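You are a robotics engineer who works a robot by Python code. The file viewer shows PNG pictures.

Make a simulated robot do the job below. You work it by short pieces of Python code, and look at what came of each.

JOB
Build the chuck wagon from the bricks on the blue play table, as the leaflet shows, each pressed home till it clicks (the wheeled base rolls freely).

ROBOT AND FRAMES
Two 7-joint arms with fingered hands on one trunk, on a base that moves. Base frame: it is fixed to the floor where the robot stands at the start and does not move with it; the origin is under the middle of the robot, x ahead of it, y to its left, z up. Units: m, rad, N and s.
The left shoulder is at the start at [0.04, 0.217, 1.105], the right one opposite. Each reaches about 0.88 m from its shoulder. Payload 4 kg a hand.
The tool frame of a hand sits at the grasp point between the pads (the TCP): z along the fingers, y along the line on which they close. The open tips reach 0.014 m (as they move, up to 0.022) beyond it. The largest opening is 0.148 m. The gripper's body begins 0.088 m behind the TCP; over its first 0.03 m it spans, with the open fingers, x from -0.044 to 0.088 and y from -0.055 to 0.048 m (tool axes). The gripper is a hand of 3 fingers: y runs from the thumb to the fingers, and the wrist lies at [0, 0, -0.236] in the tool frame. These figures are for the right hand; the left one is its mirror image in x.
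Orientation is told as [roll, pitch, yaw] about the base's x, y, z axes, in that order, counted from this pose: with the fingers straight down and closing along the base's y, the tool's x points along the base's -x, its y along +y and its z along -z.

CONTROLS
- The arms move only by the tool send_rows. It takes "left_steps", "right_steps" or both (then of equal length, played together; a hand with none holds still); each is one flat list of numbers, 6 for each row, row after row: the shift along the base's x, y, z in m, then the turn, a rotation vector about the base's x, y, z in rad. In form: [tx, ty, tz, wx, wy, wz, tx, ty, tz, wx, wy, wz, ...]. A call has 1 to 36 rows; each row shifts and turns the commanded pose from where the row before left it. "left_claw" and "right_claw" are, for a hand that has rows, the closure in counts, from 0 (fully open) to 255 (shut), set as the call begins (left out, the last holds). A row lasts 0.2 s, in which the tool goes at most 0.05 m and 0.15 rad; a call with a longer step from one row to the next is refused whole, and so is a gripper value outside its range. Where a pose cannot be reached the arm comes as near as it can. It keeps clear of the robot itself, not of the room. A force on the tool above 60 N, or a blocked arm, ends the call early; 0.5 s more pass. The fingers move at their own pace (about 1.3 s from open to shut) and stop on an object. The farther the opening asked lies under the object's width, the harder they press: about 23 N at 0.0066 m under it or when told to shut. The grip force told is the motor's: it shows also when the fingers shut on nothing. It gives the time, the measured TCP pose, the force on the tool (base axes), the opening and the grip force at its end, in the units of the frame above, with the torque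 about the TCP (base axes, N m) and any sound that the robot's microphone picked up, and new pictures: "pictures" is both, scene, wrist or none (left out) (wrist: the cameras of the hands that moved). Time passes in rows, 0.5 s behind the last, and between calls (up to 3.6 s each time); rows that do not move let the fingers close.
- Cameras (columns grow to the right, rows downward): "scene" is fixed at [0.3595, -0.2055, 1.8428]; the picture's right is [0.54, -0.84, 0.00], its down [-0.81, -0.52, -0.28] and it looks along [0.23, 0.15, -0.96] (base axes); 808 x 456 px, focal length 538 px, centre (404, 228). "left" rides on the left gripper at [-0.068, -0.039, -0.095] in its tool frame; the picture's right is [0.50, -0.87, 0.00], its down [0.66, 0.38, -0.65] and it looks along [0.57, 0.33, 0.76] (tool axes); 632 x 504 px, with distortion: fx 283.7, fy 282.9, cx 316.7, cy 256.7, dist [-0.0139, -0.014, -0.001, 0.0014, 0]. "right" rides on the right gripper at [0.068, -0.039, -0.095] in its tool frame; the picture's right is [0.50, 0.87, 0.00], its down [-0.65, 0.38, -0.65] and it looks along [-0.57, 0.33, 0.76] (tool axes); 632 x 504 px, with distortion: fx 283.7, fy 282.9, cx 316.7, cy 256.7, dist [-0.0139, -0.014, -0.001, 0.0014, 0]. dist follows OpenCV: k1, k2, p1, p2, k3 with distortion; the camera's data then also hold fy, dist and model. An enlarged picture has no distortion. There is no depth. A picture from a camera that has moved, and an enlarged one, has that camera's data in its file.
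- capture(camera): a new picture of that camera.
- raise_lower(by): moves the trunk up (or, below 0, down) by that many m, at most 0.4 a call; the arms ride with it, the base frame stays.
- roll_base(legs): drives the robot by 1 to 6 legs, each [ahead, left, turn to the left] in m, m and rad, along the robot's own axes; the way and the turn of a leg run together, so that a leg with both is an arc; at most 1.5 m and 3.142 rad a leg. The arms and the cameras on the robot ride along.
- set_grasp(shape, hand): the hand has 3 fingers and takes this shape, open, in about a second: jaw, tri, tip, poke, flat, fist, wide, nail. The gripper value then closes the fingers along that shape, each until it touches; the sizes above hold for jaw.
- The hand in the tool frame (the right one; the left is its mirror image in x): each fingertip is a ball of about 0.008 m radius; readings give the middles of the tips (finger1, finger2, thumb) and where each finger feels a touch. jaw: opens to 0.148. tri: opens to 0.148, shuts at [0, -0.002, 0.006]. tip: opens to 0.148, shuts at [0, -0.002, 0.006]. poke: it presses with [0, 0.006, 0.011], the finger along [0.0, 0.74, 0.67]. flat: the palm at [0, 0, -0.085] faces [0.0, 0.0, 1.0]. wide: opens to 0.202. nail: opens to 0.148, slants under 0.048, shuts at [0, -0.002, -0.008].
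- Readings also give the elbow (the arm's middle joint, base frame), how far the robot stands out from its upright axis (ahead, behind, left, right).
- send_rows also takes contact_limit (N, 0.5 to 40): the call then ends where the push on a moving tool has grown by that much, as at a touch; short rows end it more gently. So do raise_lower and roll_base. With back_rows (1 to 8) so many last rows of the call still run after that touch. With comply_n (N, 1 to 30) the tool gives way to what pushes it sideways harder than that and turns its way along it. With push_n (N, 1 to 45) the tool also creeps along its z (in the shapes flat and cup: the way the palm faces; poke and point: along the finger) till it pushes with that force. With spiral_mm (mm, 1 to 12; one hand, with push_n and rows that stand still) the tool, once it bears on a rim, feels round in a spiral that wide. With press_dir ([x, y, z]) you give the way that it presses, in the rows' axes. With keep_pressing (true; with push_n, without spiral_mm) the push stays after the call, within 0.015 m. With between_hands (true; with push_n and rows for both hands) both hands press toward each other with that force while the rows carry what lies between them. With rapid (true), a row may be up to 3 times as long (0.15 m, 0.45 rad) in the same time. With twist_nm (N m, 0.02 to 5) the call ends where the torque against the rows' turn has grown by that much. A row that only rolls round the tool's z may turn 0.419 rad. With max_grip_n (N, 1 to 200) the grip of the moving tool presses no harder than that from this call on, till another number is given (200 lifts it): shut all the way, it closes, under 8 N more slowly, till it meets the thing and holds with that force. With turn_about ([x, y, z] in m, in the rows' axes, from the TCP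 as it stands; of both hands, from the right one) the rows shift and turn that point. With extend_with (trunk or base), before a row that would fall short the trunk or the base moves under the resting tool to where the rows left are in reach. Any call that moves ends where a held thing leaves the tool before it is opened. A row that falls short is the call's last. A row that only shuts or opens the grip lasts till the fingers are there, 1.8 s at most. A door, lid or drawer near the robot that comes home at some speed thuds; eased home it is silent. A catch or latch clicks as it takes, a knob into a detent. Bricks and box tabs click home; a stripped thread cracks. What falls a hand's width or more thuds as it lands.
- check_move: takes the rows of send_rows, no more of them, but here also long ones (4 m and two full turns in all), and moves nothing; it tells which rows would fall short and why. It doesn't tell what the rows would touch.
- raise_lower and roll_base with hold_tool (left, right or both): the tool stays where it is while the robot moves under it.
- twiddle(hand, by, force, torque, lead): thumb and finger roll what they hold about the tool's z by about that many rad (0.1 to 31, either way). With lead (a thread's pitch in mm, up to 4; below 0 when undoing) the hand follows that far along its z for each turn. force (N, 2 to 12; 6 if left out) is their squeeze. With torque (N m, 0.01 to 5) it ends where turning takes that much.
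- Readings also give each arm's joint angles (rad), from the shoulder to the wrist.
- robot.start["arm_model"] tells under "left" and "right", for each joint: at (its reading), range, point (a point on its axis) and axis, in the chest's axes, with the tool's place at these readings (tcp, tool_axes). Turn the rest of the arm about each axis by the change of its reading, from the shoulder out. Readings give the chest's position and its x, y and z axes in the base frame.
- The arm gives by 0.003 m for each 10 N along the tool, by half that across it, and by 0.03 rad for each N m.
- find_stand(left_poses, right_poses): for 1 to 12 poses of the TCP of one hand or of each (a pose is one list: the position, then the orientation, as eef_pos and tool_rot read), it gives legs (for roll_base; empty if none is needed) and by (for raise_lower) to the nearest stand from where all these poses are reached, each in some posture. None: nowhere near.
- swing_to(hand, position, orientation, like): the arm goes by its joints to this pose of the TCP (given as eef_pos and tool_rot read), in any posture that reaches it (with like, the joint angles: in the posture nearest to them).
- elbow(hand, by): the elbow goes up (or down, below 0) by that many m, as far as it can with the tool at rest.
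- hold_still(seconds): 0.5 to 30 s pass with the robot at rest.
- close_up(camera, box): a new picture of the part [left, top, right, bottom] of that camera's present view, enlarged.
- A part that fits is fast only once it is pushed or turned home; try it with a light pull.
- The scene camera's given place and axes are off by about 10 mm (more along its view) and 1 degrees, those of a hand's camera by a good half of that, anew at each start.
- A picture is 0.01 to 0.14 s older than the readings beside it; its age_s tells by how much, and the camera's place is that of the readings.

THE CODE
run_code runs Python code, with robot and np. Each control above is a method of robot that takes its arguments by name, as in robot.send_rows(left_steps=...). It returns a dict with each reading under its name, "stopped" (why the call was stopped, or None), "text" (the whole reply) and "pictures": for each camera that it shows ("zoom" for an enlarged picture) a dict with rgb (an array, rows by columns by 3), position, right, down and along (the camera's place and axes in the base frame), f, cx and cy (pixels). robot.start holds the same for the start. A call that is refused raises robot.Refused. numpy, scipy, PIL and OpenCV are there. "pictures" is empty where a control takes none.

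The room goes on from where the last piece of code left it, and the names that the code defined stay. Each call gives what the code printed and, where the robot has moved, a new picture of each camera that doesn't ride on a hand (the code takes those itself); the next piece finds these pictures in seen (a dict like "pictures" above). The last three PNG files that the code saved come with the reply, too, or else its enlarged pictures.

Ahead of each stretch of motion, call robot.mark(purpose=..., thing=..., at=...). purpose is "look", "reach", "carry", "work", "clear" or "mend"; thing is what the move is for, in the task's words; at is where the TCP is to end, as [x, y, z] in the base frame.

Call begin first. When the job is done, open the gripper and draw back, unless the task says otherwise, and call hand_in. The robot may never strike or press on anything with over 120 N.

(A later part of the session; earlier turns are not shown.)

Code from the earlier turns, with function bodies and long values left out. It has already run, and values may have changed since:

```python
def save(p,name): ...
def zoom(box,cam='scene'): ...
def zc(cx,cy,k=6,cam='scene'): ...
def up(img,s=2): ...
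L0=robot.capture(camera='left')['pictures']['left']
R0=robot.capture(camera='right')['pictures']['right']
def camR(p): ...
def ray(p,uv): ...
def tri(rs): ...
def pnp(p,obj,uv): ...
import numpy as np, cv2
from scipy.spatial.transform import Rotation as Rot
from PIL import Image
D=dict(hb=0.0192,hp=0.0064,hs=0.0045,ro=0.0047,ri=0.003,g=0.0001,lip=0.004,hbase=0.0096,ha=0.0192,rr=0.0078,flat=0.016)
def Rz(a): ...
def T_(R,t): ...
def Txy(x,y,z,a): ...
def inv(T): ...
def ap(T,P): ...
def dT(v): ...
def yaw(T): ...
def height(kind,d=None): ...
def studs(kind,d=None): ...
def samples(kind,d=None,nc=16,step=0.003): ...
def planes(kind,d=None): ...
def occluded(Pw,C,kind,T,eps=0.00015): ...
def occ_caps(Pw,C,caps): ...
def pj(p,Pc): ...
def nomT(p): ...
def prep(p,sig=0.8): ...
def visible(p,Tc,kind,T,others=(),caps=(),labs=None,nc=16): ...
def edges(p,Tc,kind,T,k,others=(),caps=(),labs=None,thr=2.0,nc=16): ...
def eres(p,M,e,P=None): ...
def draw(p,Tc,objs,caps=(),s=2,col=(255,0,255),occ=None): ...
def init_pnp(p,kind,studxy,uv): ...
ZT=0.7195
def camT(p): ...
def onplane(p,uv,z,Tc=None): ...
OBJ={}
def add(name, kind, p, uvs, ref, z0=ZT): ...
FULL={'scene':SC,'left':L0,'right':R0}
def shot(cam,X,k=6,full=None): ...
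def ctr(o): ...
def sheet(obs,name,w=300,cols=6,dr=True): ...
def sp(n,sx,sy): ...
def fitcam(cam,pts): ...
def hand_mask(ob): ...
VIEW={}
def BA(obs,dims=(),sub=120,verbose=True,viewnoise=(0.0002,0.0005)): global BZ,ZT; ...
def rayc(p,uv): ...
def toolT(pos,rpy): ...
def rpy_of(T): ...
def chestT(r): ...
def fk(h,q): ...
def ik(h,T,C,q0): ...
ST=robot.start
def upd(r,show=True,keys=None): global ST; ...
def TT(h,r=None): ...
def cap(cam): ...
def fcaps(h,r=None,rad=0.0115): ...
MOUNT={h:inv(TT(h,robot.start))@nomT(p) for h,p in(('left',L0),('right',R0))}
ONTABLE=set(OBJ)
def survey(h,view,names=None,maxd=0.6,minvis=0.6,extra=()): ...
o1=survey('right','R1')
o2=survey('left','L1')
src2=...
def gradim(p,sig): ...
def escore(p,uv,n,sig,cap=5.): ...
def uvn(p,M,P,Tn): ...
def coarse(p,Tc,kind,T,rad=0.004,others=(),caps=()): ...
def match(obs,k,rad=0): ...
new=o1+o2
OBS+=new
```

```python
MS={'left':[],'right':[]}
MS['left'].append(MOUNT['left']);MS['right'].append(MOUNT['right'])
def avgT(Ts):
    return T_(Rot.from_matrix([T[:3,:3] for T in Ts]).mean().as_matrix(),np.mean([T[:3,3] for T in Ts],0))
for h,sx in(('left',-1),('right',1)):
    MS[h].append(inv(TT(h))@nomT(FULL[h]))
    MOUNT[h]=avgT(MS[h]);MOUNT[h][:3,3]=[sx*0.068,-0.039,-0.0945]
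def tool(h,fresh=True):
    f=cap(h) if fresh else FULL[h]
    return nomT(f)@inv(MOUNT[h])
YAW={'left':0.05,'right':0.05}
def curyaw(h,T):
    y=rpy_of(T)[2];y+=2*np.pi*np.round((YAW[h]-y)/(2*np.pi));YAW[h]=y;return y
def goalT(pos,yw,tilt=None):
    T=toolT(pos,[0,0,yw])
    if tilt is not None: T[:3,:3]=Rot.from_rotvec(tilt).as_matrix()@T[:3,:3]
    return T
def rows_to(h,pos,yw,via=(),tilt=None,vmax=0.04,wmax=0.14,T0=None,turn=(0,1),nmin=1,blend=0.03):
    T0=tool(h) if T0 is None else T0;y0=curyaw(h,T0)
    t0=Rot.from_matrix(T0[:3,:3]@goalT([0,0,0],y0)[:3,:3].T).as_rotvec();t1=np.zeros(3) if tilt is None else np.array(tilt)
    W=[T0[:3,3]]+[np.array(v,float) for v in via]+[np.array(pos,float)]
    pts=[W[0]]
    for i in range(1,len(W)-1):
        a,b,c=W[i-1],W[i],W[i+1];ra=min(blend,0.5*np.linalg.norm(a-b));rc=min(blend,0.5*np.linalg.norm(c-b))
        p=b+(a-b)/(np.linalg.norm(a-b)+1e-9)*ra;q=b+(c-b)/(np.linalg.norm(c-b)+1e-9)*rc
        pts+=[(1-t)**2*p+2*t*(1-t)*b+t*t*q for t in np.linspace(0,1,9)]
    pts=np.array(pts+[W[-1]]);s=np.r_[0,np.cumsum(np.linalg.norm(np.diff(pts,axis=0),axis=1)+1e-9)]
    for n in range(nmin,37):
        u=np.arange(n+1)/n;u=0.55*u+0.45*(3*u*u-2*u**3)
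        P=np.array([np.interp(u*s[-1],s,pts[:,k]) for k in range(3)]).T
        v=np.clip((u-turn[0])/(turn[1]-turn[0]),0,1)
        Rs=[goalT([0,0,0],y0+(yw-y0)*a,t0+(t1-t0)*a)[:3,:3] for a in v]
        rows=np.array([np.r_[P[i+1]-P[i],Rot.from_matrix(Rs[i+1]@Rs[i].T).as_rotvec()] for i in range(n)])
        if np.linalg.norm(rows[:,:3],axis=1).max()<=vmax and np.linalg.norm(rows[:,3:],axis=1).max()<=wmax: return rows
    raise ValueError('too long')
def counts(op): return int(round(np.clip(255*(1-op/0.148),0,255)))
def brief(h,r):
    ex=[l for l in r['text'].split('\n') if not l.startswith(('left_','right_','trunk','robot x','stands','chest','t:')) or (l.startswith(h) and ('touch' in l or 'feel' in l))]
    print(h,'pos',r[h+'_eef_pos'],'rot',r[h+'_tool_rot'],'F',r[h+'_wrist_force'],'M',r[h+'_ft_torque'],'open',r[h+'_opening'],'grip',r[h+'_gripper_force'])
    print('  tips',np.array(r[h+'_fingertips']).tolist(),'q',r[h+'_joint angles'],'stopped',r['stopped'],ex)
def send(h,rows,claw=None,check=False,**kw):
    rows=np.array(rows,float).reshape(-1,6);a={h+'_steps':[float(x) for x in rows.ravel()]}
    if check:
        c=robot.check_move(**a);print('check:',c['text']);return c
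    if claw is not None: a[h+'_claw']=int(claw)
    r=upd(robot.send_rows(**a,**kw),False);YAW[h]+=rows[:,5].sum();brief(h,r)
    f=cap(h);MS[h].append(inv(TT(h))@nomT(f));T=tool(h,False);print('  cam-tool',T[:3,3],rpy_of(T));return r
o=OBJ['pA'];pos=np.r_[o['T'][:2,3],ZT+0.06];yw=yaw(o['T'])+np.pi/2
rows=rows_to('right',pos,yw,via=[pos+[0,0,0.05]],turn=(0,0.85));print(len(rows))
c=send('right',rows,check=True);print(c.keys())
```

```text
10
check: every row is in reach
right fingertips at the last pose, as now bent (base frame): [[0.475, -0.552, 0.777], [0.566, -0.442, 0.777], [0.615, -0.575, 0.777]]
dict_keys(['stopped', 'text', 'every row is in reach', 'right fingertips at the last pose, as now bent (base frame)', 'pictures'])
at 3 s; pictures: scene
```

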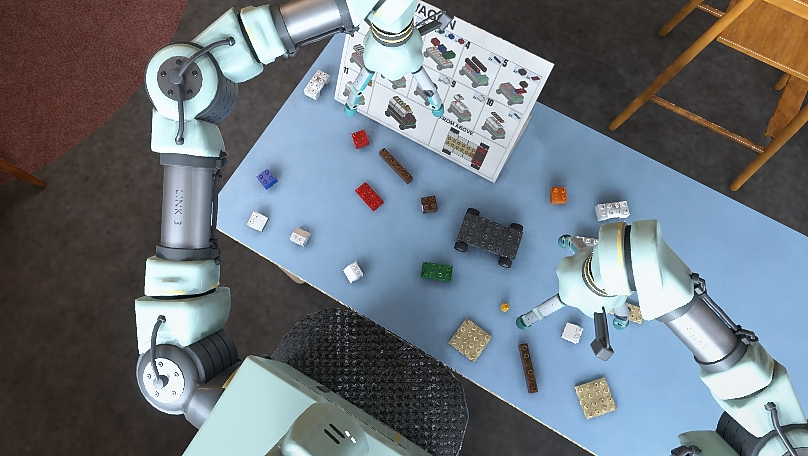

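```python
robot.mark(purpose='reach',thing='first tan 4x4 plate',at=[float(pos[0]),float(pos[1]),float(ZT+0.015)])
r=send('right',rows,claw=counts(0.098))
print(r['text'])
o1=survey('right','R2',minvis=0.4);print([o['n'] for o in o1])
match(o1,3,0.005);OBS+=o1
BA(OBS,verbose=False,viewnoise=(0.0004,0.001));match(o1,2);BA(OBS,viewnoise=(0.0004,0.001))
for v in VIEW: print(v,VIEW[v]*1000)
sheet(o1,'l0.png')
Image.fromarray(up(FULL['right']['rgb'])).save('l1.png')
```

```text
right pos [0.5528, -0.5235, 0.7824] rot [0.004, 0.001, 0.876] F [-0.3, -0.6, -0.3] M [-0.02, -0.01, -0.01] open 0.0989 grip 0.1
  tips [[0.0496, 0.0293, 0.0054], [-0.0495, 0.0292, 0.0056], [-0.0004, -0.0571, 0.0057]] q [1.297, 1.368, -1.581, 2.236, -2.288, 1.662, 1.131] stopped None ["right joints allow a turn about the tool's z of: [1.92, -4.189]"]
  cam-tool [ 0.5513 -0.5225  0.7813] [0.0007 0.0019 0.8745]
t: 5.2
left_eef_pos: [0.7618, 0.0779, 1.0435]
left_tool_rot: [0.001, 0.003, 0.051]
left_wrist_force: [-0.4, -0.5, 0.1]
left_ft_torque: [0.0, 0.01, 0.01]
left_opening: 0.1479
left_gripper_force: 0.1
left_shape: jaw
left_fingertips: [[-0.071, 0.0411, 0.0065], [0.0715, 0.0409, 0.0058], [-0.0002, -0.0819, 0.0064]]
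left_joint angles: [2.018, 0.515, -1.819, 1.246, -1.895, 2.061, -1.564]
left_elbow: [0.5202, 0.2254, 1.2424]
right_eef_pos: [0.5528, -0.5235, 0.7824]
right_tool_rot: [0.004, 0.001, 0.876]
right_wrist_force: [-0.3, -0.6, -0.3]
right_ft_torque: [-0.02, -0.01, -0.01]
right_opening: 0.0989
right_gripper_force: 0.1
right_shape: jaw
right_fingertips: [[0.0496, 0.0293, 0.0054], [-0.0495, 0.0292, 0.0056], [-0.0004, -0.0571, 0.0057]]
right_joint angles: [1.297, 1.368, -1.581, 2.236, -2.288, 1.662, 1.131]
right_elbow: [0.3699, -0.7237, 1.0752]
right joints allow a turn about the tool's z of: [1.92, -4.189]
trunk travel left (down, up): [-0.275, 0.231]
robot x, y, heading: [0.1966, -0.1635, 0.049]
stands out: [0.67, 0.276, 0.446, 0.637]
chest position: [0.2026, -0.1646, 1.1052]
chest axes: [[0.9987, 0.05, -0.004], [-0.05, 0.9987, 0.001], [0.004, -0.0008, 1.0]]
['base', 'p26', 'pA', 'pB', 's6', 'wA']
scene [ 0.0014 -0.0032  0.0001  0.0065 -0.0062 -0.0036] sd [0.001  0.0012 0.0027 0.0005 0.0007 0.0016]
left [ 0.0046  0.0003  0.0016  0.0091 -0.0101  0.0017] sd [0.0008 0.0019 0.0022 0.0009 0.0015 0.0014]
right [-0.0046  0.0008 -0.0003 -0.0005 -0.0102 -0.0039] sd [0.0008 0.0019 0.0022 0.0006 0.0012 0.0014]
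ZT 0.7215415764790867 0.00277809834554582 BZ 0.021785064606014468 {}
[('sblue', 0.34), ('ss1', 0.17), ('ss2', 0.23), ('ss3', 0.22), ('sredp', 0.16), ('sbrown', 0.23), ('sgreen', 0.25), ('sorange', 0.17), ('sa1', 0.18), ('sa2', 0.21), ('ss4', 0.17), ('ss5', 0.18), ('sround', 0.55), ('sp26', 0.17), ('ss6', 0.17), ('swA', 0.2), ('spA', 0.17), ('spB', 0.22), ('sred', 0.21), ('swB', 0.18), ('sa3', 0.2), ('sbase', 0.2), ('rbase', 0.25), ('rpB', 0.21), ('rgreen', 0.34), ('rpA', 0.23), ('rround', 0.52), ('rorange', 0.34), ('rbrown', 0.39), ('rredp', 0.43), ('rwB', 0.46), ('rred', 0.61), ('rs3', 0.38), ('rs2', 0.29), ('rs1', 0.24), ('rblue', 0.44), ('lblue', 0.25), ('ls1', 0.16), ('ls2', 0.33), ('ls3', 0.24), ('ra1', 0.31), ('ra2', 0.29), ('rbase', 0.33), ('rbrown', 0.44), ('rgreen', 0.43), ('rorange', 0.42), ('rp26', 0.28), ('rpB', 0.23), ('rround', 0.79), ('rs5', 0.42), ('rs6', 0.36), ('lbase', 0.22), ('lblue', 0.3), ('lbrown', 0.31), ('lpB', 0.23), ('lred', 0.22), ('lredp', 0.2), ('ls1', 0.3), ('ls2', 0.21), ('ls3', 0.18), ('lwB', 0.35), ('rbase', 0.48), ('rp26', 0.41), ('rpA', 0.23), ('rpB', 0.31), ('rs6', 0.7), ('rwA', 0.47)]
L0 [ 0.0487  0.3114  0.0364 -0.5667  0.0055  0.4988]
R0 [-0.1989  0.2674 -0.1361  1.1914 -0.5044 -0.7847]
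L1 [-0.0026 -0.3079 -0.0206  0.752  -0.2122 -0.465 ]
R1 [ 0.2236 -0.076  -0.1539 -0.1356 -1.0889 -0.0679]
R2 [-0.0704 -0.1838  0.287  -1.0664  1.386   0.7738]
at 5 s; pictures: scene, l0.png, l1.png
```

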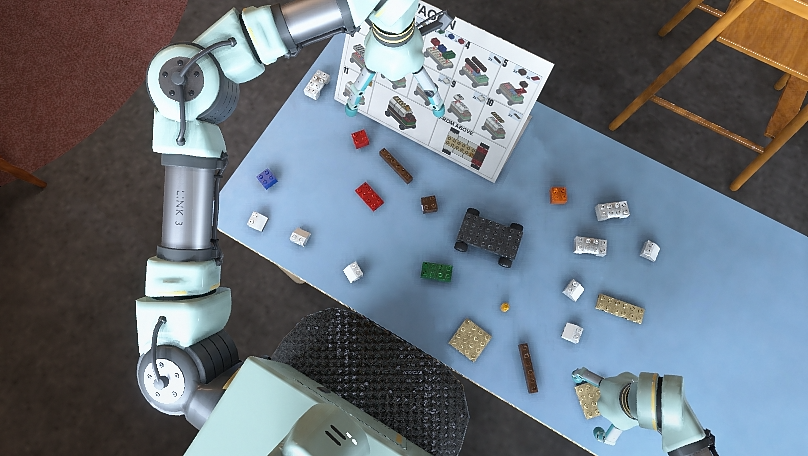

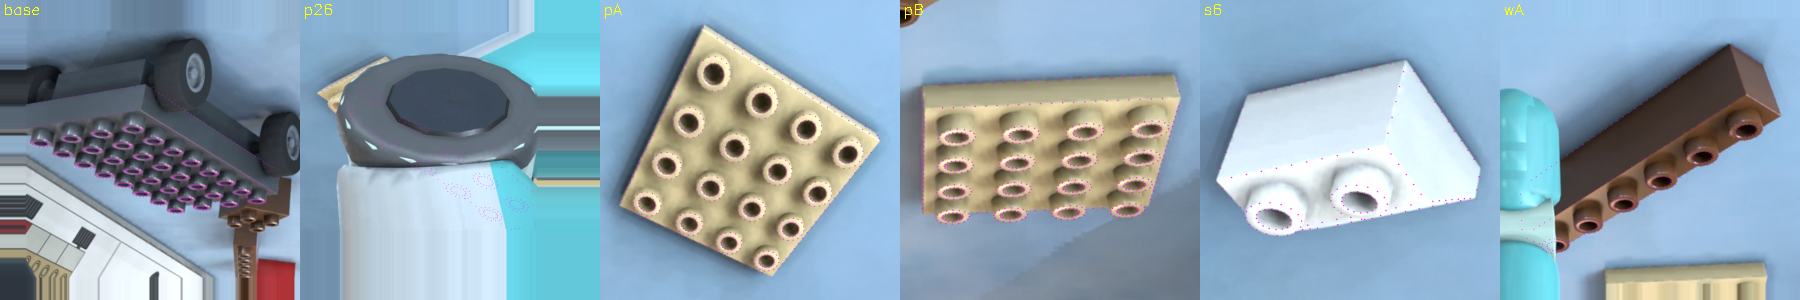

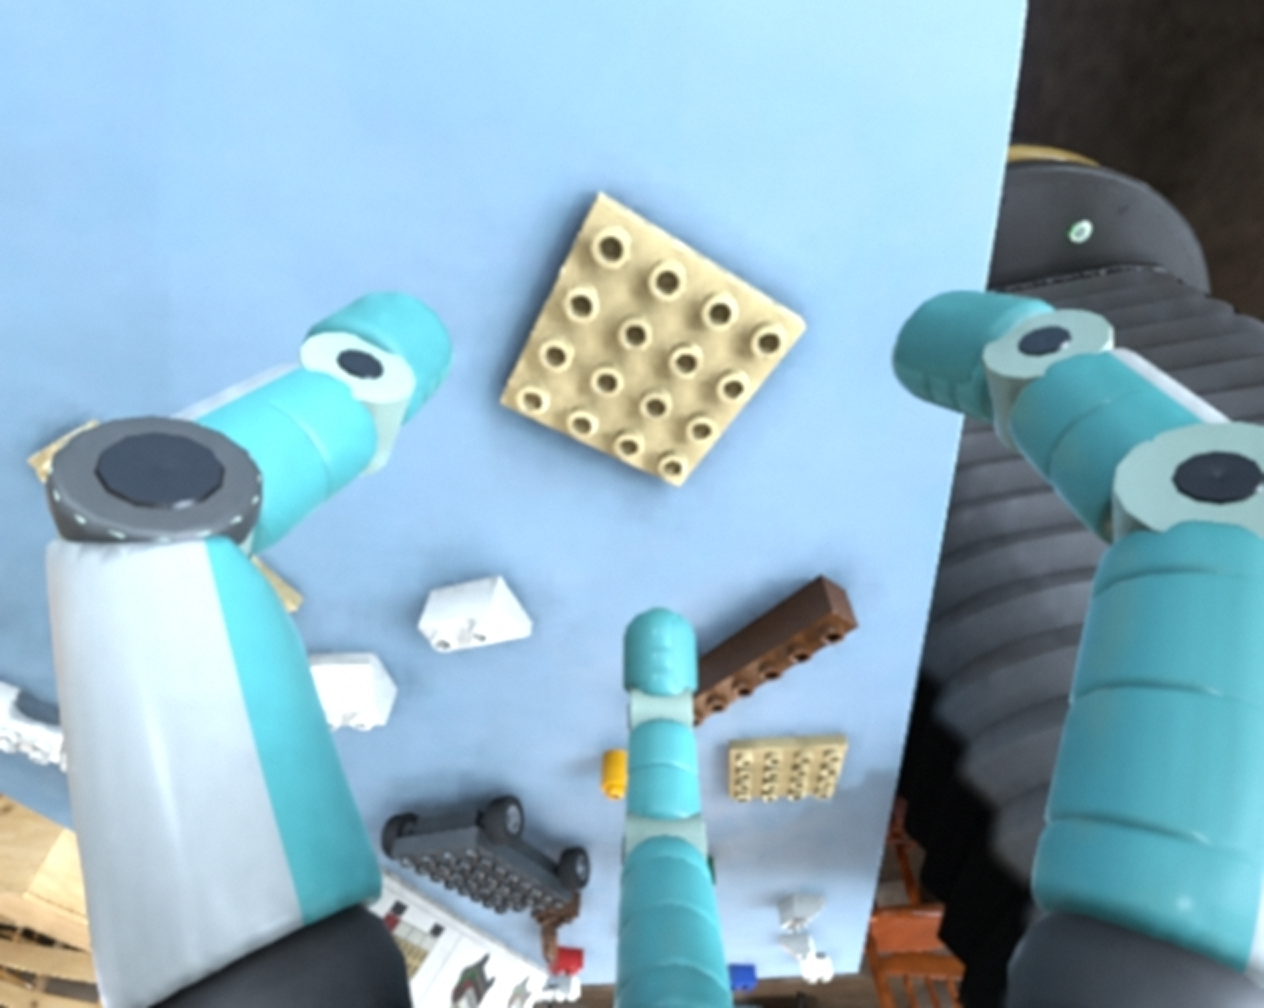

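```python
OBS=[ob for ob in OBS if not(ob.get('view')=='R2' and ob['n'] in('p26',))]
o=OBJ['pA'];print(o['T'][:3,3])
pos=np.r_[o['T'][:2,3],ZT+0.0135+0.006];yw=yaw(o['T'])+np.pi/2
rows=rows_to('right',pos,yw,vmax=0.012)
rows=np.vstack([rows,[[0,0,-0.001,0,0,0]]*11])
r=send('right',rows,contact_limit=2.5)
print(r['text'].split('\n')[0:2])
Image.fromarray(up(FULL['right']['rgb'])).save('l1.png')
```

```text
[ 0.5527 -0.5268  0.7215]
right pos [0.5542, -0.528, 0.7349] rot [0.006, -0.003, 0.884] F [1.1, -0.3, 0.1] M [0.0, 0.01, 0.0] open 0.099 grip 0.0
  tips [[0.0505, 0.0294, 0.0071], [-0.0495, 0.0292, 0.0056], [-0.0004, -0.0571, 0.0057]] q [1.183, 1.342, -1.607, 2.168, -2.327, 1.517, 1.168] stopped stopped in row 13 (right hand): the force on the tool changed by as much as was asked; the commanded pose now lies on the row's line, as far along as the tool got ["right joints allow a turn about the tool's z of: [1.92, -4.363]", "stopped in row 13 (right hand): the force on the tool changed by as much as was asked; the commanded pose now lies on the row's line, as far along as the tool got"]
  cam-tool [ 0.5551 -0.5283  0.7359] [ 0.0018 -0.0043  0.8838]
['t: 9.2', 'left_eef_pos: [0.762, 0.0779, 1.0433]']
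at 9 s; pictures: scene, l1.png
```

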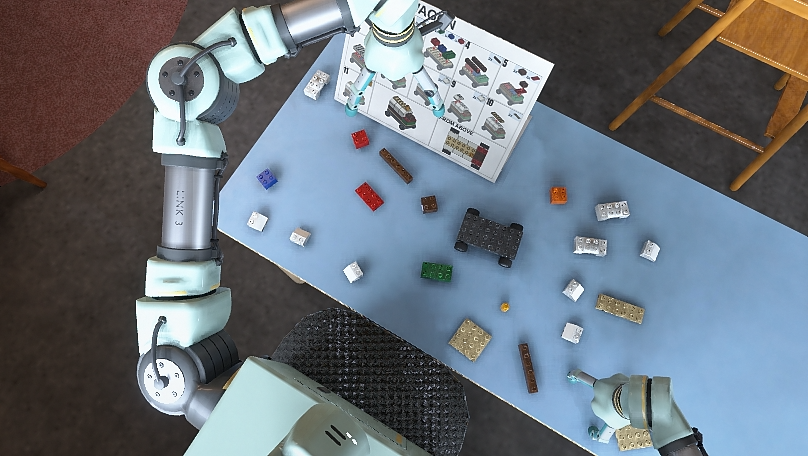

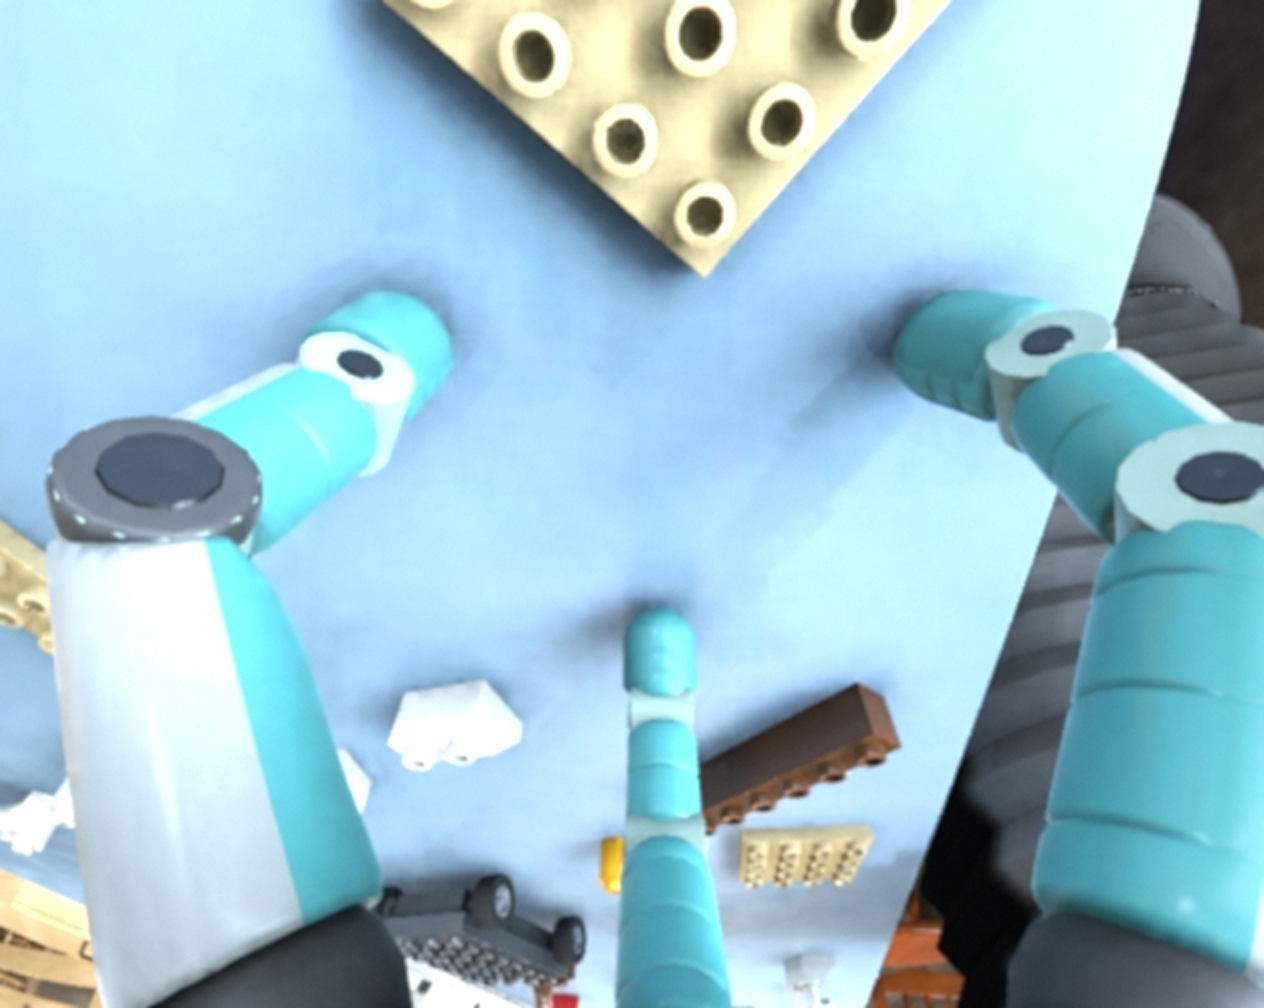

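```python
print(rows)
s=cap('scene');z=zc(620,415,5);z['cam']='scene'
Image.fromarray(up(z['rgb'])).save('l0.png')
f=FULL['right']
add_=lambda p,uvs,z0:[onplane(p,np.array(u)/2,z0,camT(p)) for u in uvs]
zt=ZT+D['hp']+D['hs']
def undist(p,uv):
    K=np.array([[p['f'],0,p['cx']],[0,p['fy'],p['cy']],[0,0,1]])
    return cv2.undistortPoints(np.array(uv,float).reshape(-1,1,2),K,np.array(p['dist']),P=K).reshape(-1,2)
print([onplane(f,u,zt,camT(f)) for u in undist(f,np.array([(705,215),(625,140),(533,54),(782,122),(874,17)])/2)])
def check_table(names=None):
    s=cap('scene');obs=[]
    for n in (names or sorted(ONTABLE)): obs.append(dict(p=shot('scene',ctr(OBJ[n])),n=n))
    return obs
sheet(check_table(),'l1.png',w=220,cols=8)
```

```text
[[ 0.0003 -0.0009 -0.0084  0.0002 -0.0004  0.0007]
 [ 0.0004 -0.0013 -0.0118  0.0003 -0.0005  0.001 ]
 [ 0.0004 -0.0013 -0.0118  0.0003 -0.0005  0.001 ]
 [ 0.0003 -0.0009 -0.0084  0.0002 -0.0004  0.0007]
 [ 0.      0.     -0.001   0.      0.      0.    ]
 [ 0.      0.     -0.001   0.      0.      0.    ]
 [ 0.      0.     -0.001   0.      0.      0.    ]
 [ 0.      0.     -0.001   0.      0.      0.    ]
 [ 0.      0.     -0.001   0.      0.      0.    ]
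 [ 0.      0.     -0.001   0.      0.      0.    ]
 [ 0.      0.     -0.001   0.      0.      0.    ]
 [ 0.      0.     -0.001   0.      0.      0.    ]
 [ 0.      0.     -0.001   0.      0.      0.    ]
 [ 0.      0.     -0.001   0.      0.      0.    ]
 [ 0.      0.     -0.001   0.      0.      0.    ]]
[array([ 0.5402, -0.5815,  0.7316]), array([ 0.551 , -0.5937,  0.7316]), array([ 0.5617, -0.6059,  0.7316]), array([ 0.5281, -0.5922,  0.7316]), array([ 0.516 , -0.6025,  0.7316])]
at 9 s; pictures: l0.png, l1.png
```

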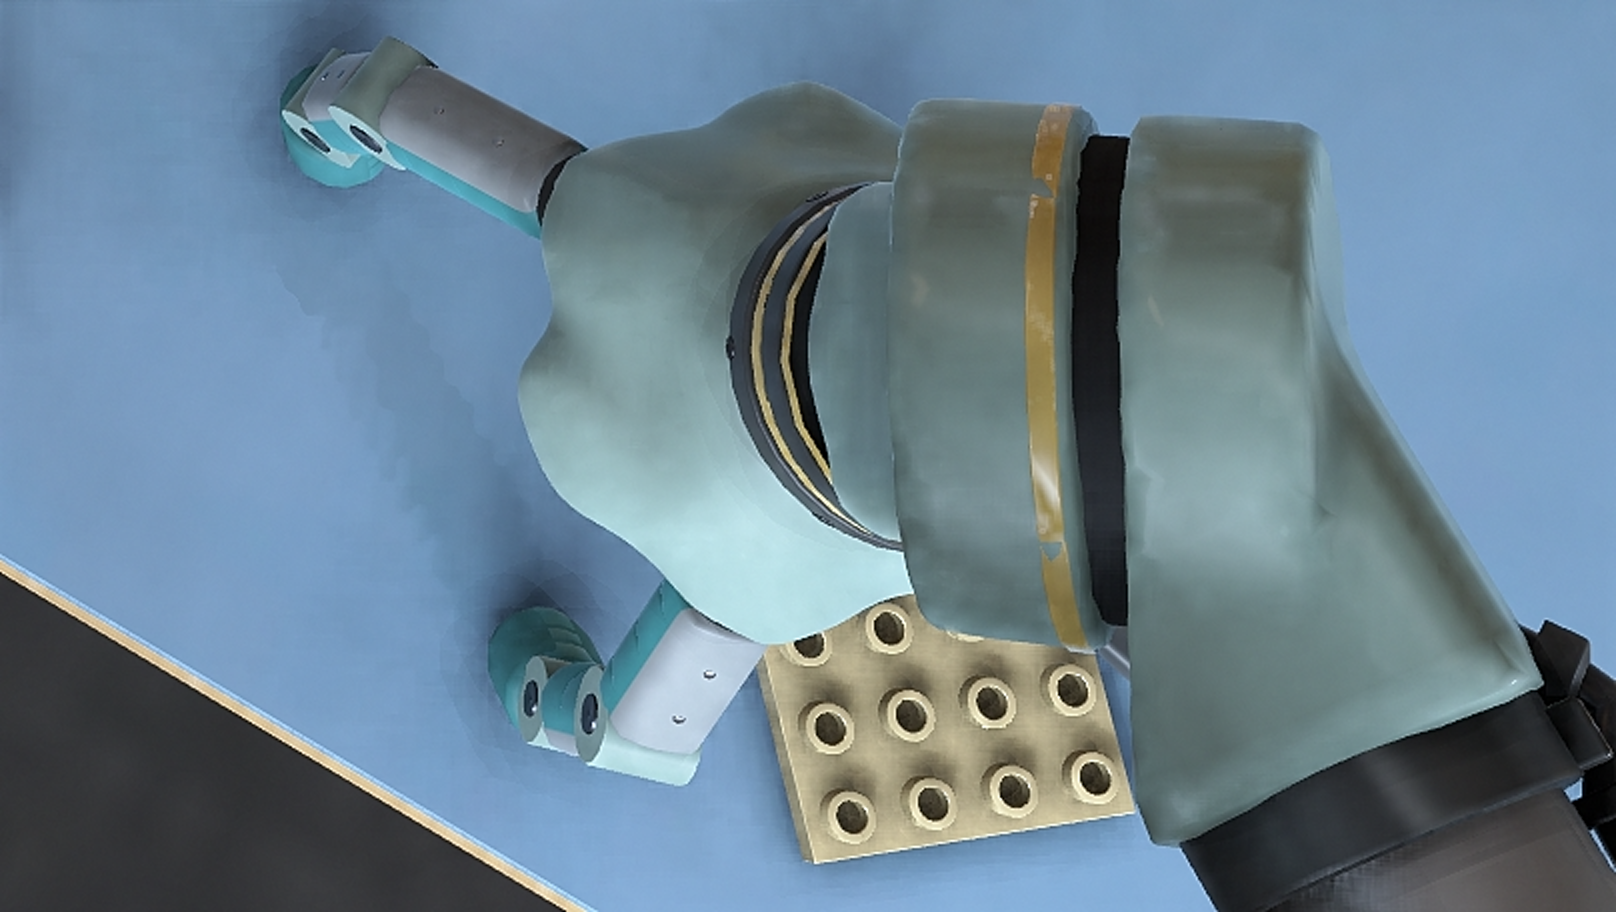

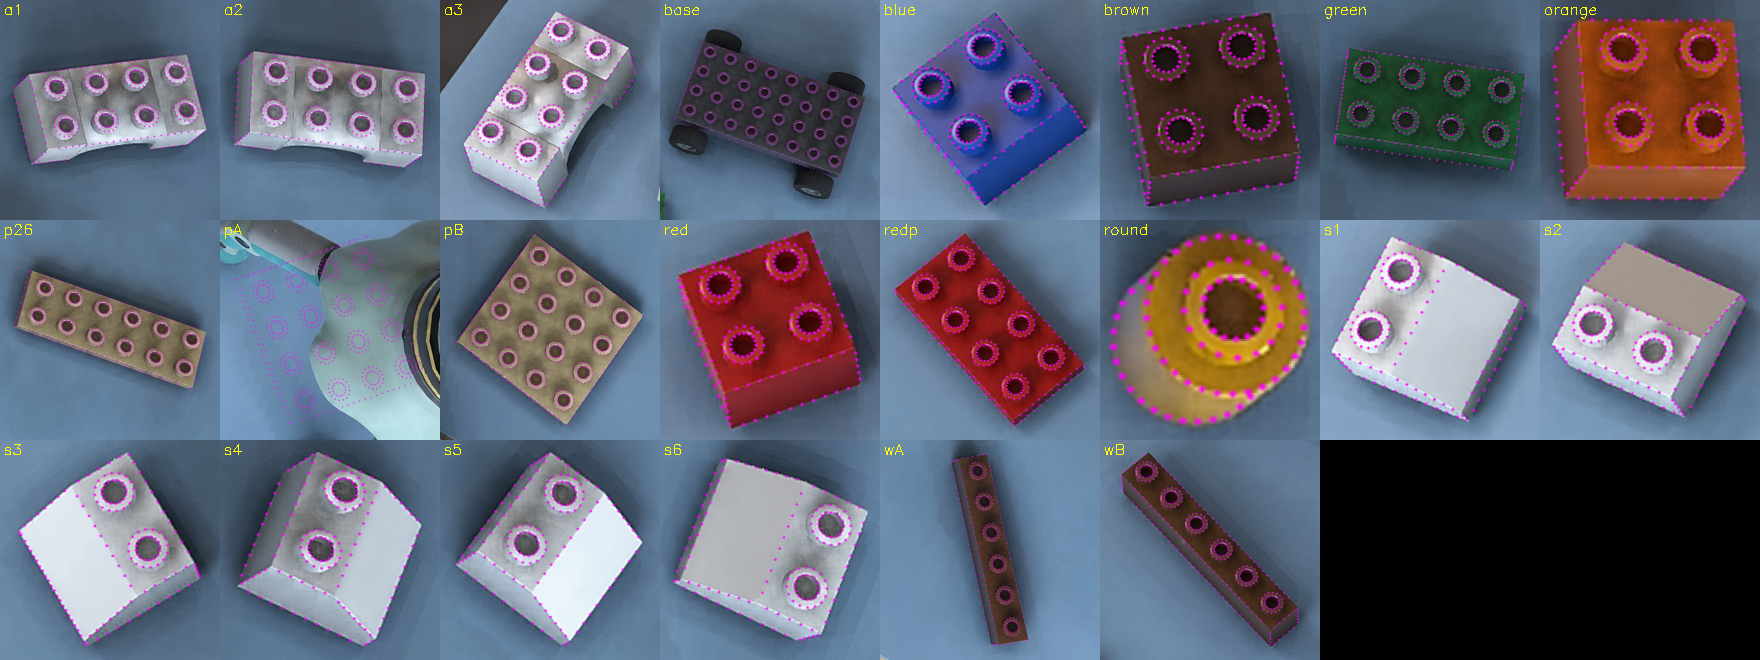

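```python
def retire(n):
    k=n+'_old%d'%len(OBJ);OBJ[k]=dict(OBJ[n])
    for ob in OBS:
        if ob['n']==n: ob['n']=k
def fit(parts,T0,pics,sig=(0.01,0.01,1e-5,1e-5,1e-5,0.3),rad=0.004,others=(),ks=(5,3,2,2),Tcs=None,labs=None):
    """parts: [(kind,Trel)] rigid group; pics: [pic] with optional 'caps'; sig: prior in world axes about T0's origin"""
    sig=np.array(sig,float);x=np.zeros(6)
    def pose(x): return T_(Rot.from_rotvec(x[3:]).as_matrix()@T0[:3,:3],T0[:3,3]+x[:3])
    Tcs=Tcs or [camT(p) for p in pics]
    for it,k in enumerate(ks):
        T=pose(x);E=[]
        for p,Tc in zip(pics,Tcs):
            prep(p);q=p
            al=[(kd,T@Tr) for kd,Tr in parts]
            if it==0 and rad:
                U=[];N=[];zs=[]
                for i,(kd,Tw) in enumerate(al):
                    idx,P,Tn,L=visible(p,Tc,kd,Tw,list(others)+al[:i]+al[i+1:],p.get('caps',()),labs)
                    if len(idx): u,n=uvn(p,inv(Tc)@Tw,P[idx],Tn[idx]);U.append(u);N.append(n);zs.append(ap(inv(Tc)@Tw,P[idx])[:,2].mean())
                if not U: continue
                U=np.vstack(U);N=np.vstack(N);sb=max(1,len(U)//300);U=U[::sb];N=N[::sb]
                R=rad*p['f']/np.mean(zs);st=max(1.,R/14);g=np.arange(-R,R+.01,st);S=np.stack(np.meshgrid(g,g),-1).reshape(-1,2)
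                s=S[escore(p,U[None]+S[:,None],N,1.5 if st<2 else 2.5,4.).argmax()]
                g=np.arange(-st,st+.01,st/3);S=s+np.stack(np.meshgrid(g,g),-1).reshape(-1,2);s=S[escore(p,U[None]+S[:,None],N,1.5,4.).argmax()]
                q=dict(p);q['cx']=p['cx']+s[0];q['cy']=p['cy']+s[1]
            for i,(kd,Tw) in enumerate(al):
                e=edges(q,Tc,kd,Tw,k,list(others)+al[:i]+al[i+1:],p.get('caps',()),labs,nc=24)
                if e is not None and len(e['idx'])>3: E.append((p,inv(Tc),parts[i][1],e))
        if not E: print('nothing seen');return T0,None
        def res(x):
            T=pose(x);return np.concatenate([eres(p,Ci@T@Tr,e) for p,Ci,Tr,e in E])
        w0=np.concatenate([e['w'] for _,_,_,e in E])
        for j in range(6):
            r=res(x);J=np.stack([(res(x+1e-6*np.eye(6)[a])-r)/1e-6 for a in range(6)],1)
            s0=max(0.6,1.5*np.median(np.abs(r)));w=w0**2/(1+(r/s0)**2)/(2*s0)**2
            H=J.T@(J*w[:,None])+np.diag(1/sig**2);x=x-np.linalg.solve(H,J.T@(w*r)+x/sig**2)
    r=res(x);info=dict(n=len(r),nvis=sum(e['nvis'] for *_,e in E),med=round(float(np.median(np.abs(r))),2),inl=round(float((np.abs(r)<1).mean()),2),dx=x*1000,sd=np.sqrt(np.diag(np.linalg.inv(H)))*1000)
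    return pose(x),info
I4=np.eye(4)
def handshot(h,items,kmax=6,pad=1.2,padpx=10):
    f=FULL[h];Tc=camT(f)
    uv=np.vstack([pj(f,ap(inv(Tc)@T,samples(kd)[0])) for kd,T in items]);uv=np.clip(uv,0,[632,504])
    sz=(uv.max(0)-uv.min(0))*pad+padpx;c=(uv.max(0)+uv.min(0))/2
    k=float(np.clip(min(632/sz[0],504/sz[1]),1.1,kmax));z=zc(c[0],c[1],k,h);z['cam']=h;z['caps']=fcaps(h);return z
retire('pA')
OBJ['pA']['T']=Txy(0.5382,-0.6156,ZT,np.radians(-48.8))
p=handshot('right',[('p44',OBJ['pA']['T'])])
T,info=fit([('p44',I4)],OBJ['pA']['T'],[p]);print(T[:3,3],np.degrees(yaw(T)),info)
OBJ['pA']['T']=T
pos=np.r_[T[:2,3],ZT+0.0135+0.016];yw=yaw(T)+np.pi/2
T0=tool('right')
robot.mark(purpose='mend',thing='first tan 4x4 plate, which has shifted',at=[float(pos[0]),float(pos[1]),float(ZT+0.014)])
rows=rows_to('right',pos,yw,via=[T0[:3,3]+[0,0,0.028],pos+[0,0,0.012]],vmax=0.025,blend=0.015)
r=send('right',rows)
p=handshot('right',[('p44',OBJ['pA']['T'])])
T,info=fit([('p44',I4)],OBJ['pA']['T'],[p]);print(T[:3,3],np.degrees(yaw(T)),info)
Image.fromarray(draw(p,camT(p),[('p44',T)],p['caps'])).save('l0.png')
```

```text
[ 0.5381 -0.6154  0.7215] -48.60414647901209 {'n': 315, 'nvis': 332, 'med': 0.74, 'inl': 0.69, 'dx': array([-0.1252,  0.225 ,  0.0012,  0.    ,  0.    ,  3.4183]), 'sd': array([0.0525, 0.0361, 0.01  , 0.01  , 0.01  , 1.9442])}
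right pos [0.5365, -0.6142, 0.7513] rot [-0.004, 0.002, 0.723] F [0.7, 0.8, 0.2] M [0.03, 0.03, -0.01] open 0.099 grip 0.1
  tips [[0.0505, 0.0294, 0.0071], [-0.0495, 0.0292, 0.0056], [-0.0004, -0.0571, 0.0057]] q [1.171, 1.539, -1.571, 2.077, -2.211, 1.457, 1.056] stopped None ["right joints allow a turn about the tool's z of: [1.92, -4.014]"]
  cam-tool [ 0.5367 -0.6146  0.7527] [-0.0047  0.0035  0.7208]
[ 0.5381 -0.6145  0.7215] -48.49031670530702 {'n': 836, 'nvis': 893, 'med': 0.91, 'inl': 0.54, 'dx': array([-0.0231,  0.8823,  0.0033,  0.0001, -0.    ,  1.9867]), 'sd': array([0.034 , 0.0356, 0.01  , 0.01  , 0.01  , 1.3344])}
at 12 s; pictures: scene, l0.png
```

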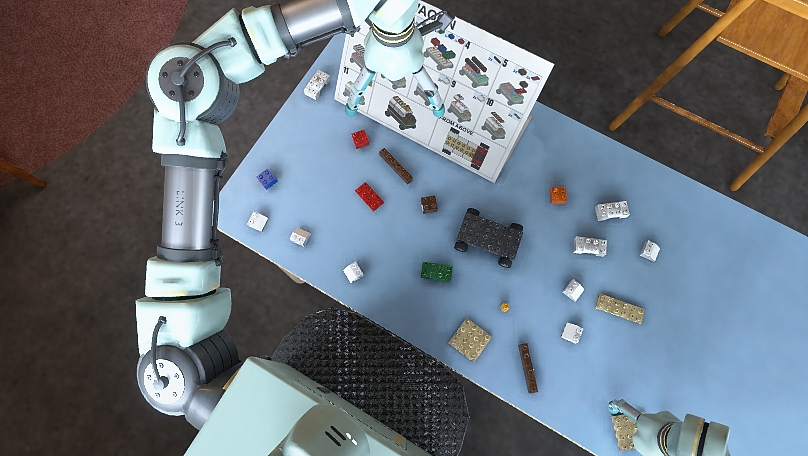

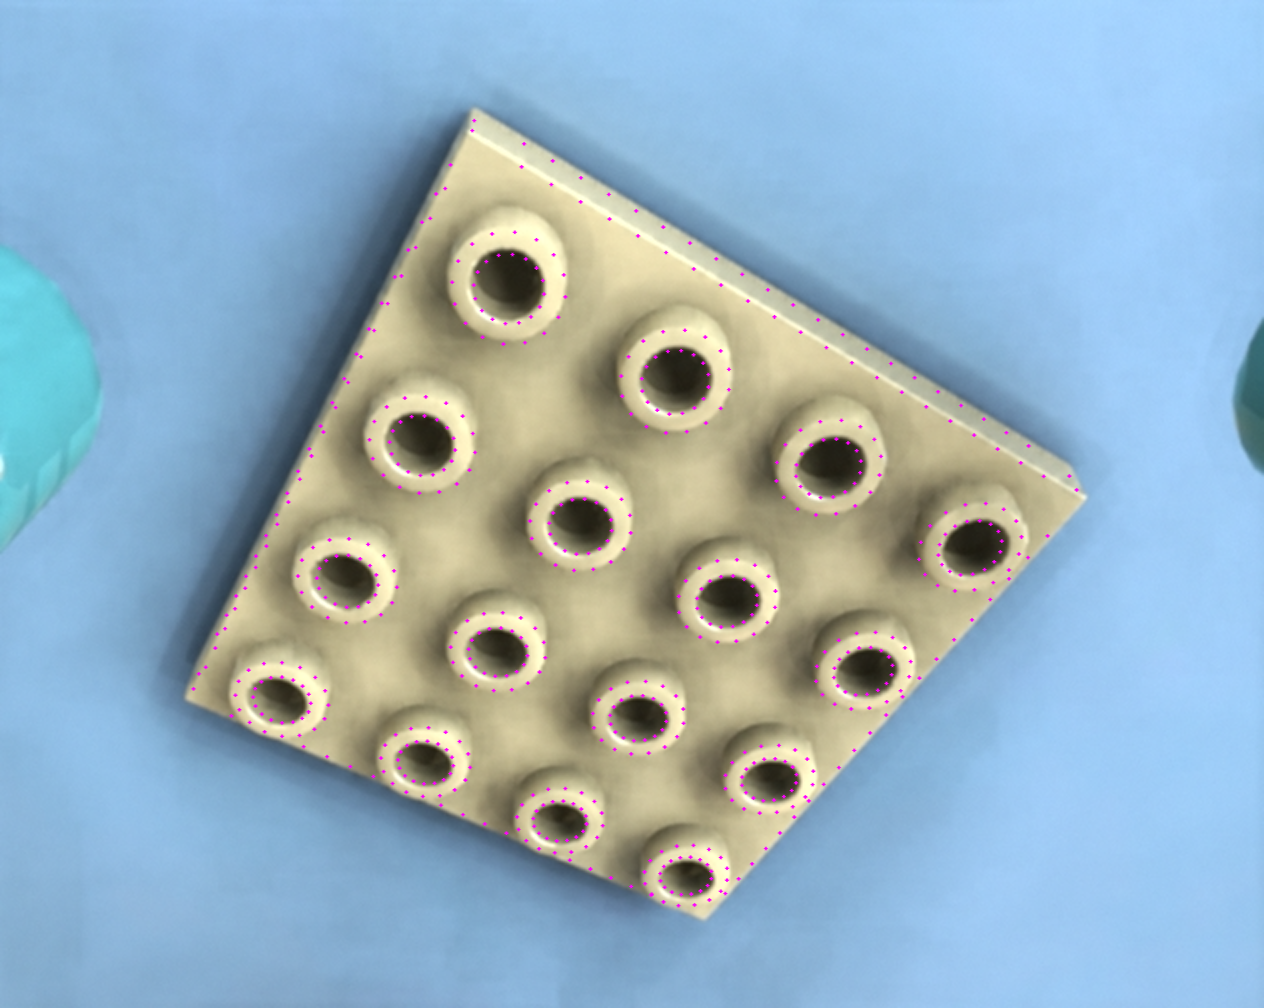

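```python
T,info=fit([('p44',I4)],OBJ['pA']['T'],[p],sig=(0.01,0.01,0.01,0.02,0.02,0.3));print(T[:3,3],np.degrees(yaw(T)),info)
OBJ['pA']['T']=Txy(*T[:3,3],yaw(T))
pos=np.r_[T[:2,3],ZT+0.0135+0.004];yw=yaw(T)+np.pi/2
rows=rows_to('right',pos,yw,vmax=0.006)
rows=np.vstack([rows,[[0,0,-0.001,0,0,0]]*8])
robot.mark(purpose='reach',thing='first tan 4x4 plate',at=[float(pos[0]),float(pos[1]),float(ZT+0.014)])
r=send('right',rows,contact_limit=2.5)
p=handshot('right',[('p44',OBJ['pA']['T'])])
T,info=fit([('p44',I4)],OBJ['pA']['T'],[p],sig=(0.01,0.01,0.01,0.02,0.02,0.3));print(T[:3,3],np.degrees(yaw(T)),info)
print(inv(tool('right'))@T)
Image.fromarray(up(FULL['right']['rgb'])).save('l1.png')
```

```text
[ 0.5377 -0.6157  0.7234] -48.508140132483376 {'n': 878, 'nvis': 892, 'med': 0.24, 'inl': 0.95, 'dx': array([-0.3539, -0.2775,  1.8268, -3.9929,  1.6177,  1.6719]), 'sd': array([0.0208, 0.045 , 0.0624, 1.412 , 1.3693, 0.6448])}
right pos [0.538, -0.6154, 0.735] rot [0.006, 0.001, 0.726] F [1.1, -0.4, 0.2] M [0.04, -0.01, 0.03] open 0.099 grip 0.0
  tips [[0.0488, 0.029, 0.0064], [-0.0495, 0.0292, 0.0056], [-0.0004, -0.0571, 0.0057]] q [1.138, 1.52, -1.585, 2.042, -2.199, 1.401, 1.065] stopped stopped in row 9 (right hand): the force on the tool changed by as much as was asked; the commanded pose now lies on the row's line, as far along as the tool got ["right joints allow a turn about the tool's z of: [1.92, -4.014]", "stopped in row 9 (right hand): the force on the tool changed by as much as was asked; the commanded pose now lies on the row's line, as far along as the tool got"]
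  cam-tool [ 0.5373 -0.6164  0.7345] [0.006  0.0015 0.7225]
[ 0.5371 -0.6164  0.7217] -48.4188964719675 {'n': 868, 'nvis': 888, 'med': 0.24, 'inl': 0.94, 'dx': array([-0.6493, -0.7577, -1.6511, -2.7502,  2.0989,  1.5565]), 'sd': array([0.019 , 0.0437, 0.0523, 1.2064, 1.1476, 0.6173])}
[[-0.0033 -1.     -0.0019  0.0002]
 [-1.      0.0032  0.0066  0.0001]
 [-0.0066  0.0019 -1.      0.0128]
 [ 0.      0.      0.      1.    ]]
at 14 s; pictures: scene, l1.png
```

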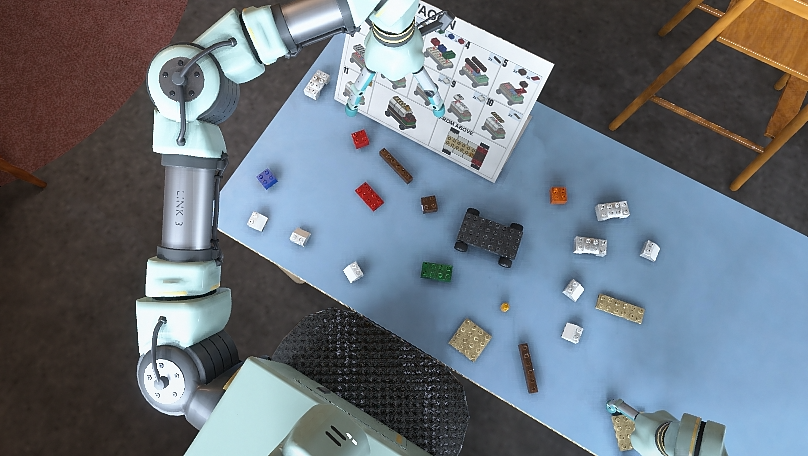

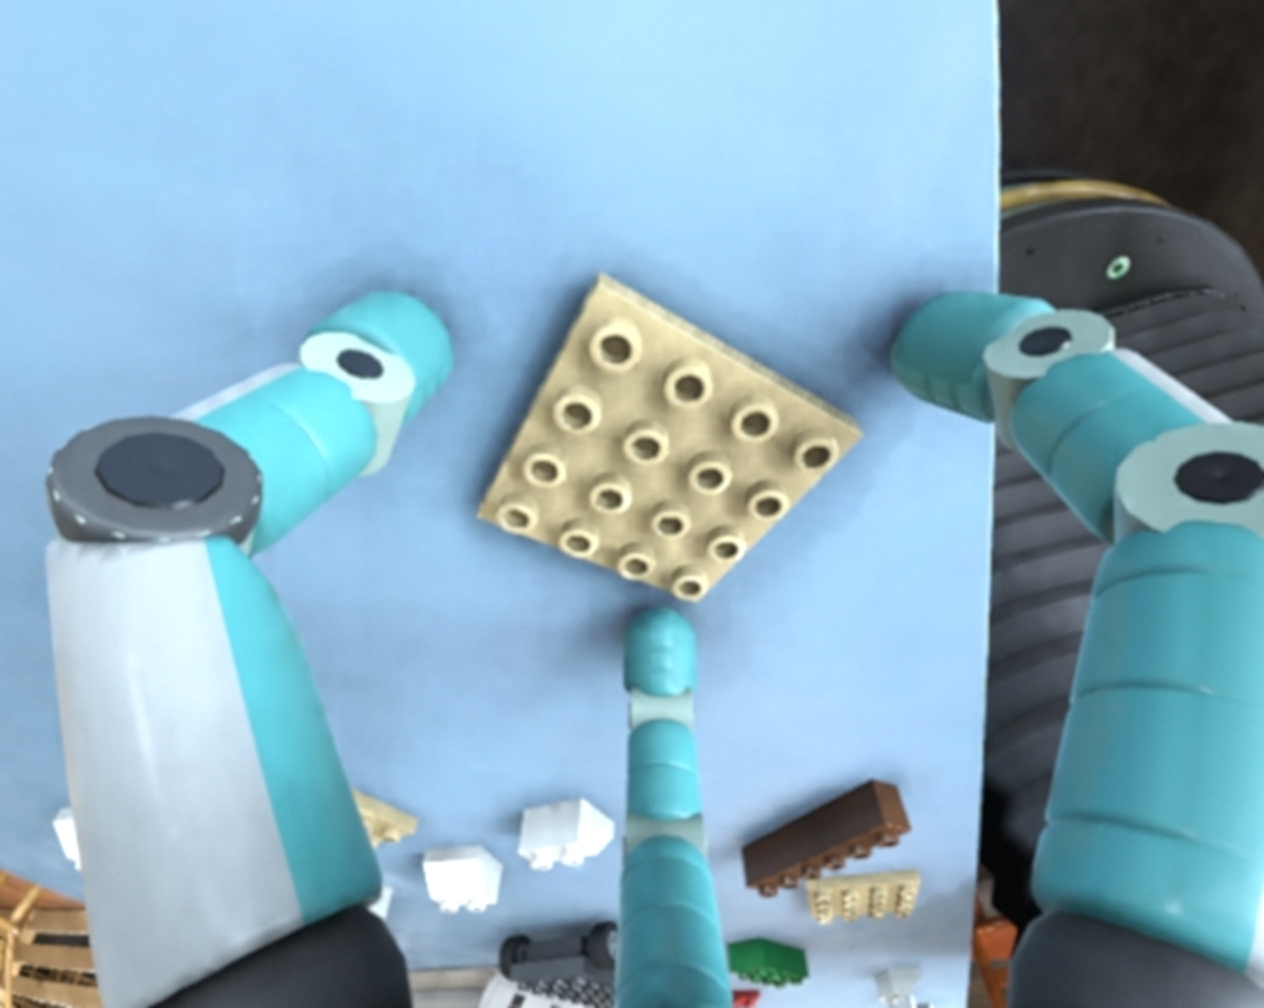

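```python
r=send('right',[[0]*6],claw=255,max_grip_n=12)
print(r['text'])
def toolv(h): return tool(h,False)
def inhand(h,kind,Trel,sig=(0.004,0.004,0.004,0.05,0.05,0.1),rad=0.004,name='l0.png',others=(),ks=(5,3,2,2)):
    Tt=toolv(h);p=handshot(h,[(kind,Tt@Trel)])
    T,info=fit([(kind,I4)],Tt@Trel,[p],sig=sig,rad=rad,others=others,ks=ks);G=inv(Tt)@T
    print('in hand: pos mm',G[:3,3]*1000,'tilt deg',np.degrees(G[:2,2]),'yaw',round(np.degrees(np.arctan2(G[1,0],G[0,0])),2),info)
    if name: Image.fromarray(draw(p,camT(p),[(kind,T)],p['caps'],occ=others)).save(name)
    return G
G=inhand('right','p44',inv(toolv('right'))@T)
Image.fromarray(up(FULL['right']['rgb'])).save('l1.png')
```

```text
right pos [0.5379, -0.6162, 0.7368] rot [0.006, 0.001, 0.726] F [-0.1, -0.4, 3.1] M [0.05, -0.01, -0.01] open 0.063 grip 4.9
  tips [[0.0359, 0.0187, 0.0043], [-0.037, 0.0198, 0.0045], [-0.0003, -0.0366, 0.0054]] q [1.138, 1.522, -1.585, 2.042, -2.199, 1.401, 1.063] stopped None ['right_touch: [[0.031, 0.0192, 0.0097], [-0.0325, 0.0202, 0.0101], [-0.0003, -0.0323, 0.0096]]', "right joints allow a turn about the tool's z of: [1.92, -4.014]"]
  cam-tool [ 0.5367 -0.6163  0.7368] [ 0.0058 -0.0021  0.7225]
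t: 16.0
left_eef_pos: [0.7617, 0.078, 1.0435]
left_tool_rot: [0.001, 0.003, 0.051]
left_wrist_force: [0.1, -0.6, 0.6]
left_mean force: [-0.08, -0.02, 0.06]
left_ft_torque: [0.02, -0.01, -0.02]
left_opening: 0.1479
left_gripper_force: 0.1
left_shape: jaw
left_fingertips: [[-0.071, 0.0411, 0.0065], [0.0715, 0.0409, 0.0058], [-0.0002, -0.0819, 0.0064]]
left_joint angles: [2.016, 0.515, -1.82, 1.244, -1.895, 2.061, -1.564]
left_elbow: [0.5241, 0.2221, 1.2423]
right_eef_pos: [0.5379, -0.6162, 0.7368]
right_tool_rot: [0.006, 0.001, 0.726]
right_wrist_force: [-0.1, -0.4, 3.1]
right_mean force: [-0.14, 0.0, 1.34]
right_ft_torque: [0.05, -0.01, -0.01]
right_opening: 0.063
right_gripper_force: 4.9
right_shape: jaw
right_fingertips: [[0.0359, 0.0187, 0.0043], [-0.037, 0.0198, 0.0045], [-0.0003, -0.0366, 0.0054]]
right_touch: [[0.031, 0.0192, 0.0097], [-0.0325, 0.0202, 0.0101], [-0.0003, -0.0323, 0.0096]]
right_joint angles: [1.138, 1.522, -1.585, 2.042, -2.199, 1.401, 1.063]
right_elbow: [0.3088, -0.7411, 1.0839]
right joints allow a turn about the tool's z of: [1.92, -4.014]
trunk travel left (down, up): [-0.275, 0.231]
robot x, y, heading: [0.1966, -0.1635, 0.049]
stands out: [0.67, 0.276, 0.446, 0.647]
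chest position: [0.2022, -0.1646, 1.1052]
chest axes: [[0.9987, 0.0501, -0.0036], [-0.0501, 0.9987, 0.0009], [0.0036, -0.0007, 1.0]]
in hand: pos mm [ 1.9334  0.0681 13.467 ] tilt deg [-0.0998  0.3564] yaw -91.72 {'n': 664, 'nvis': 675, 'med': 0.26, 'inl': 0.93, 'dx': array([-1.8912, -1.0788,  1.58  ,  2.673 , -2.5923, 26.8181]), 'sd': array([0.0267, 0.0657, 0.0799, 1.5072, 1.7209, 0.6955])}
at 16 s; pictures: scene, l0.png, l1.png
```

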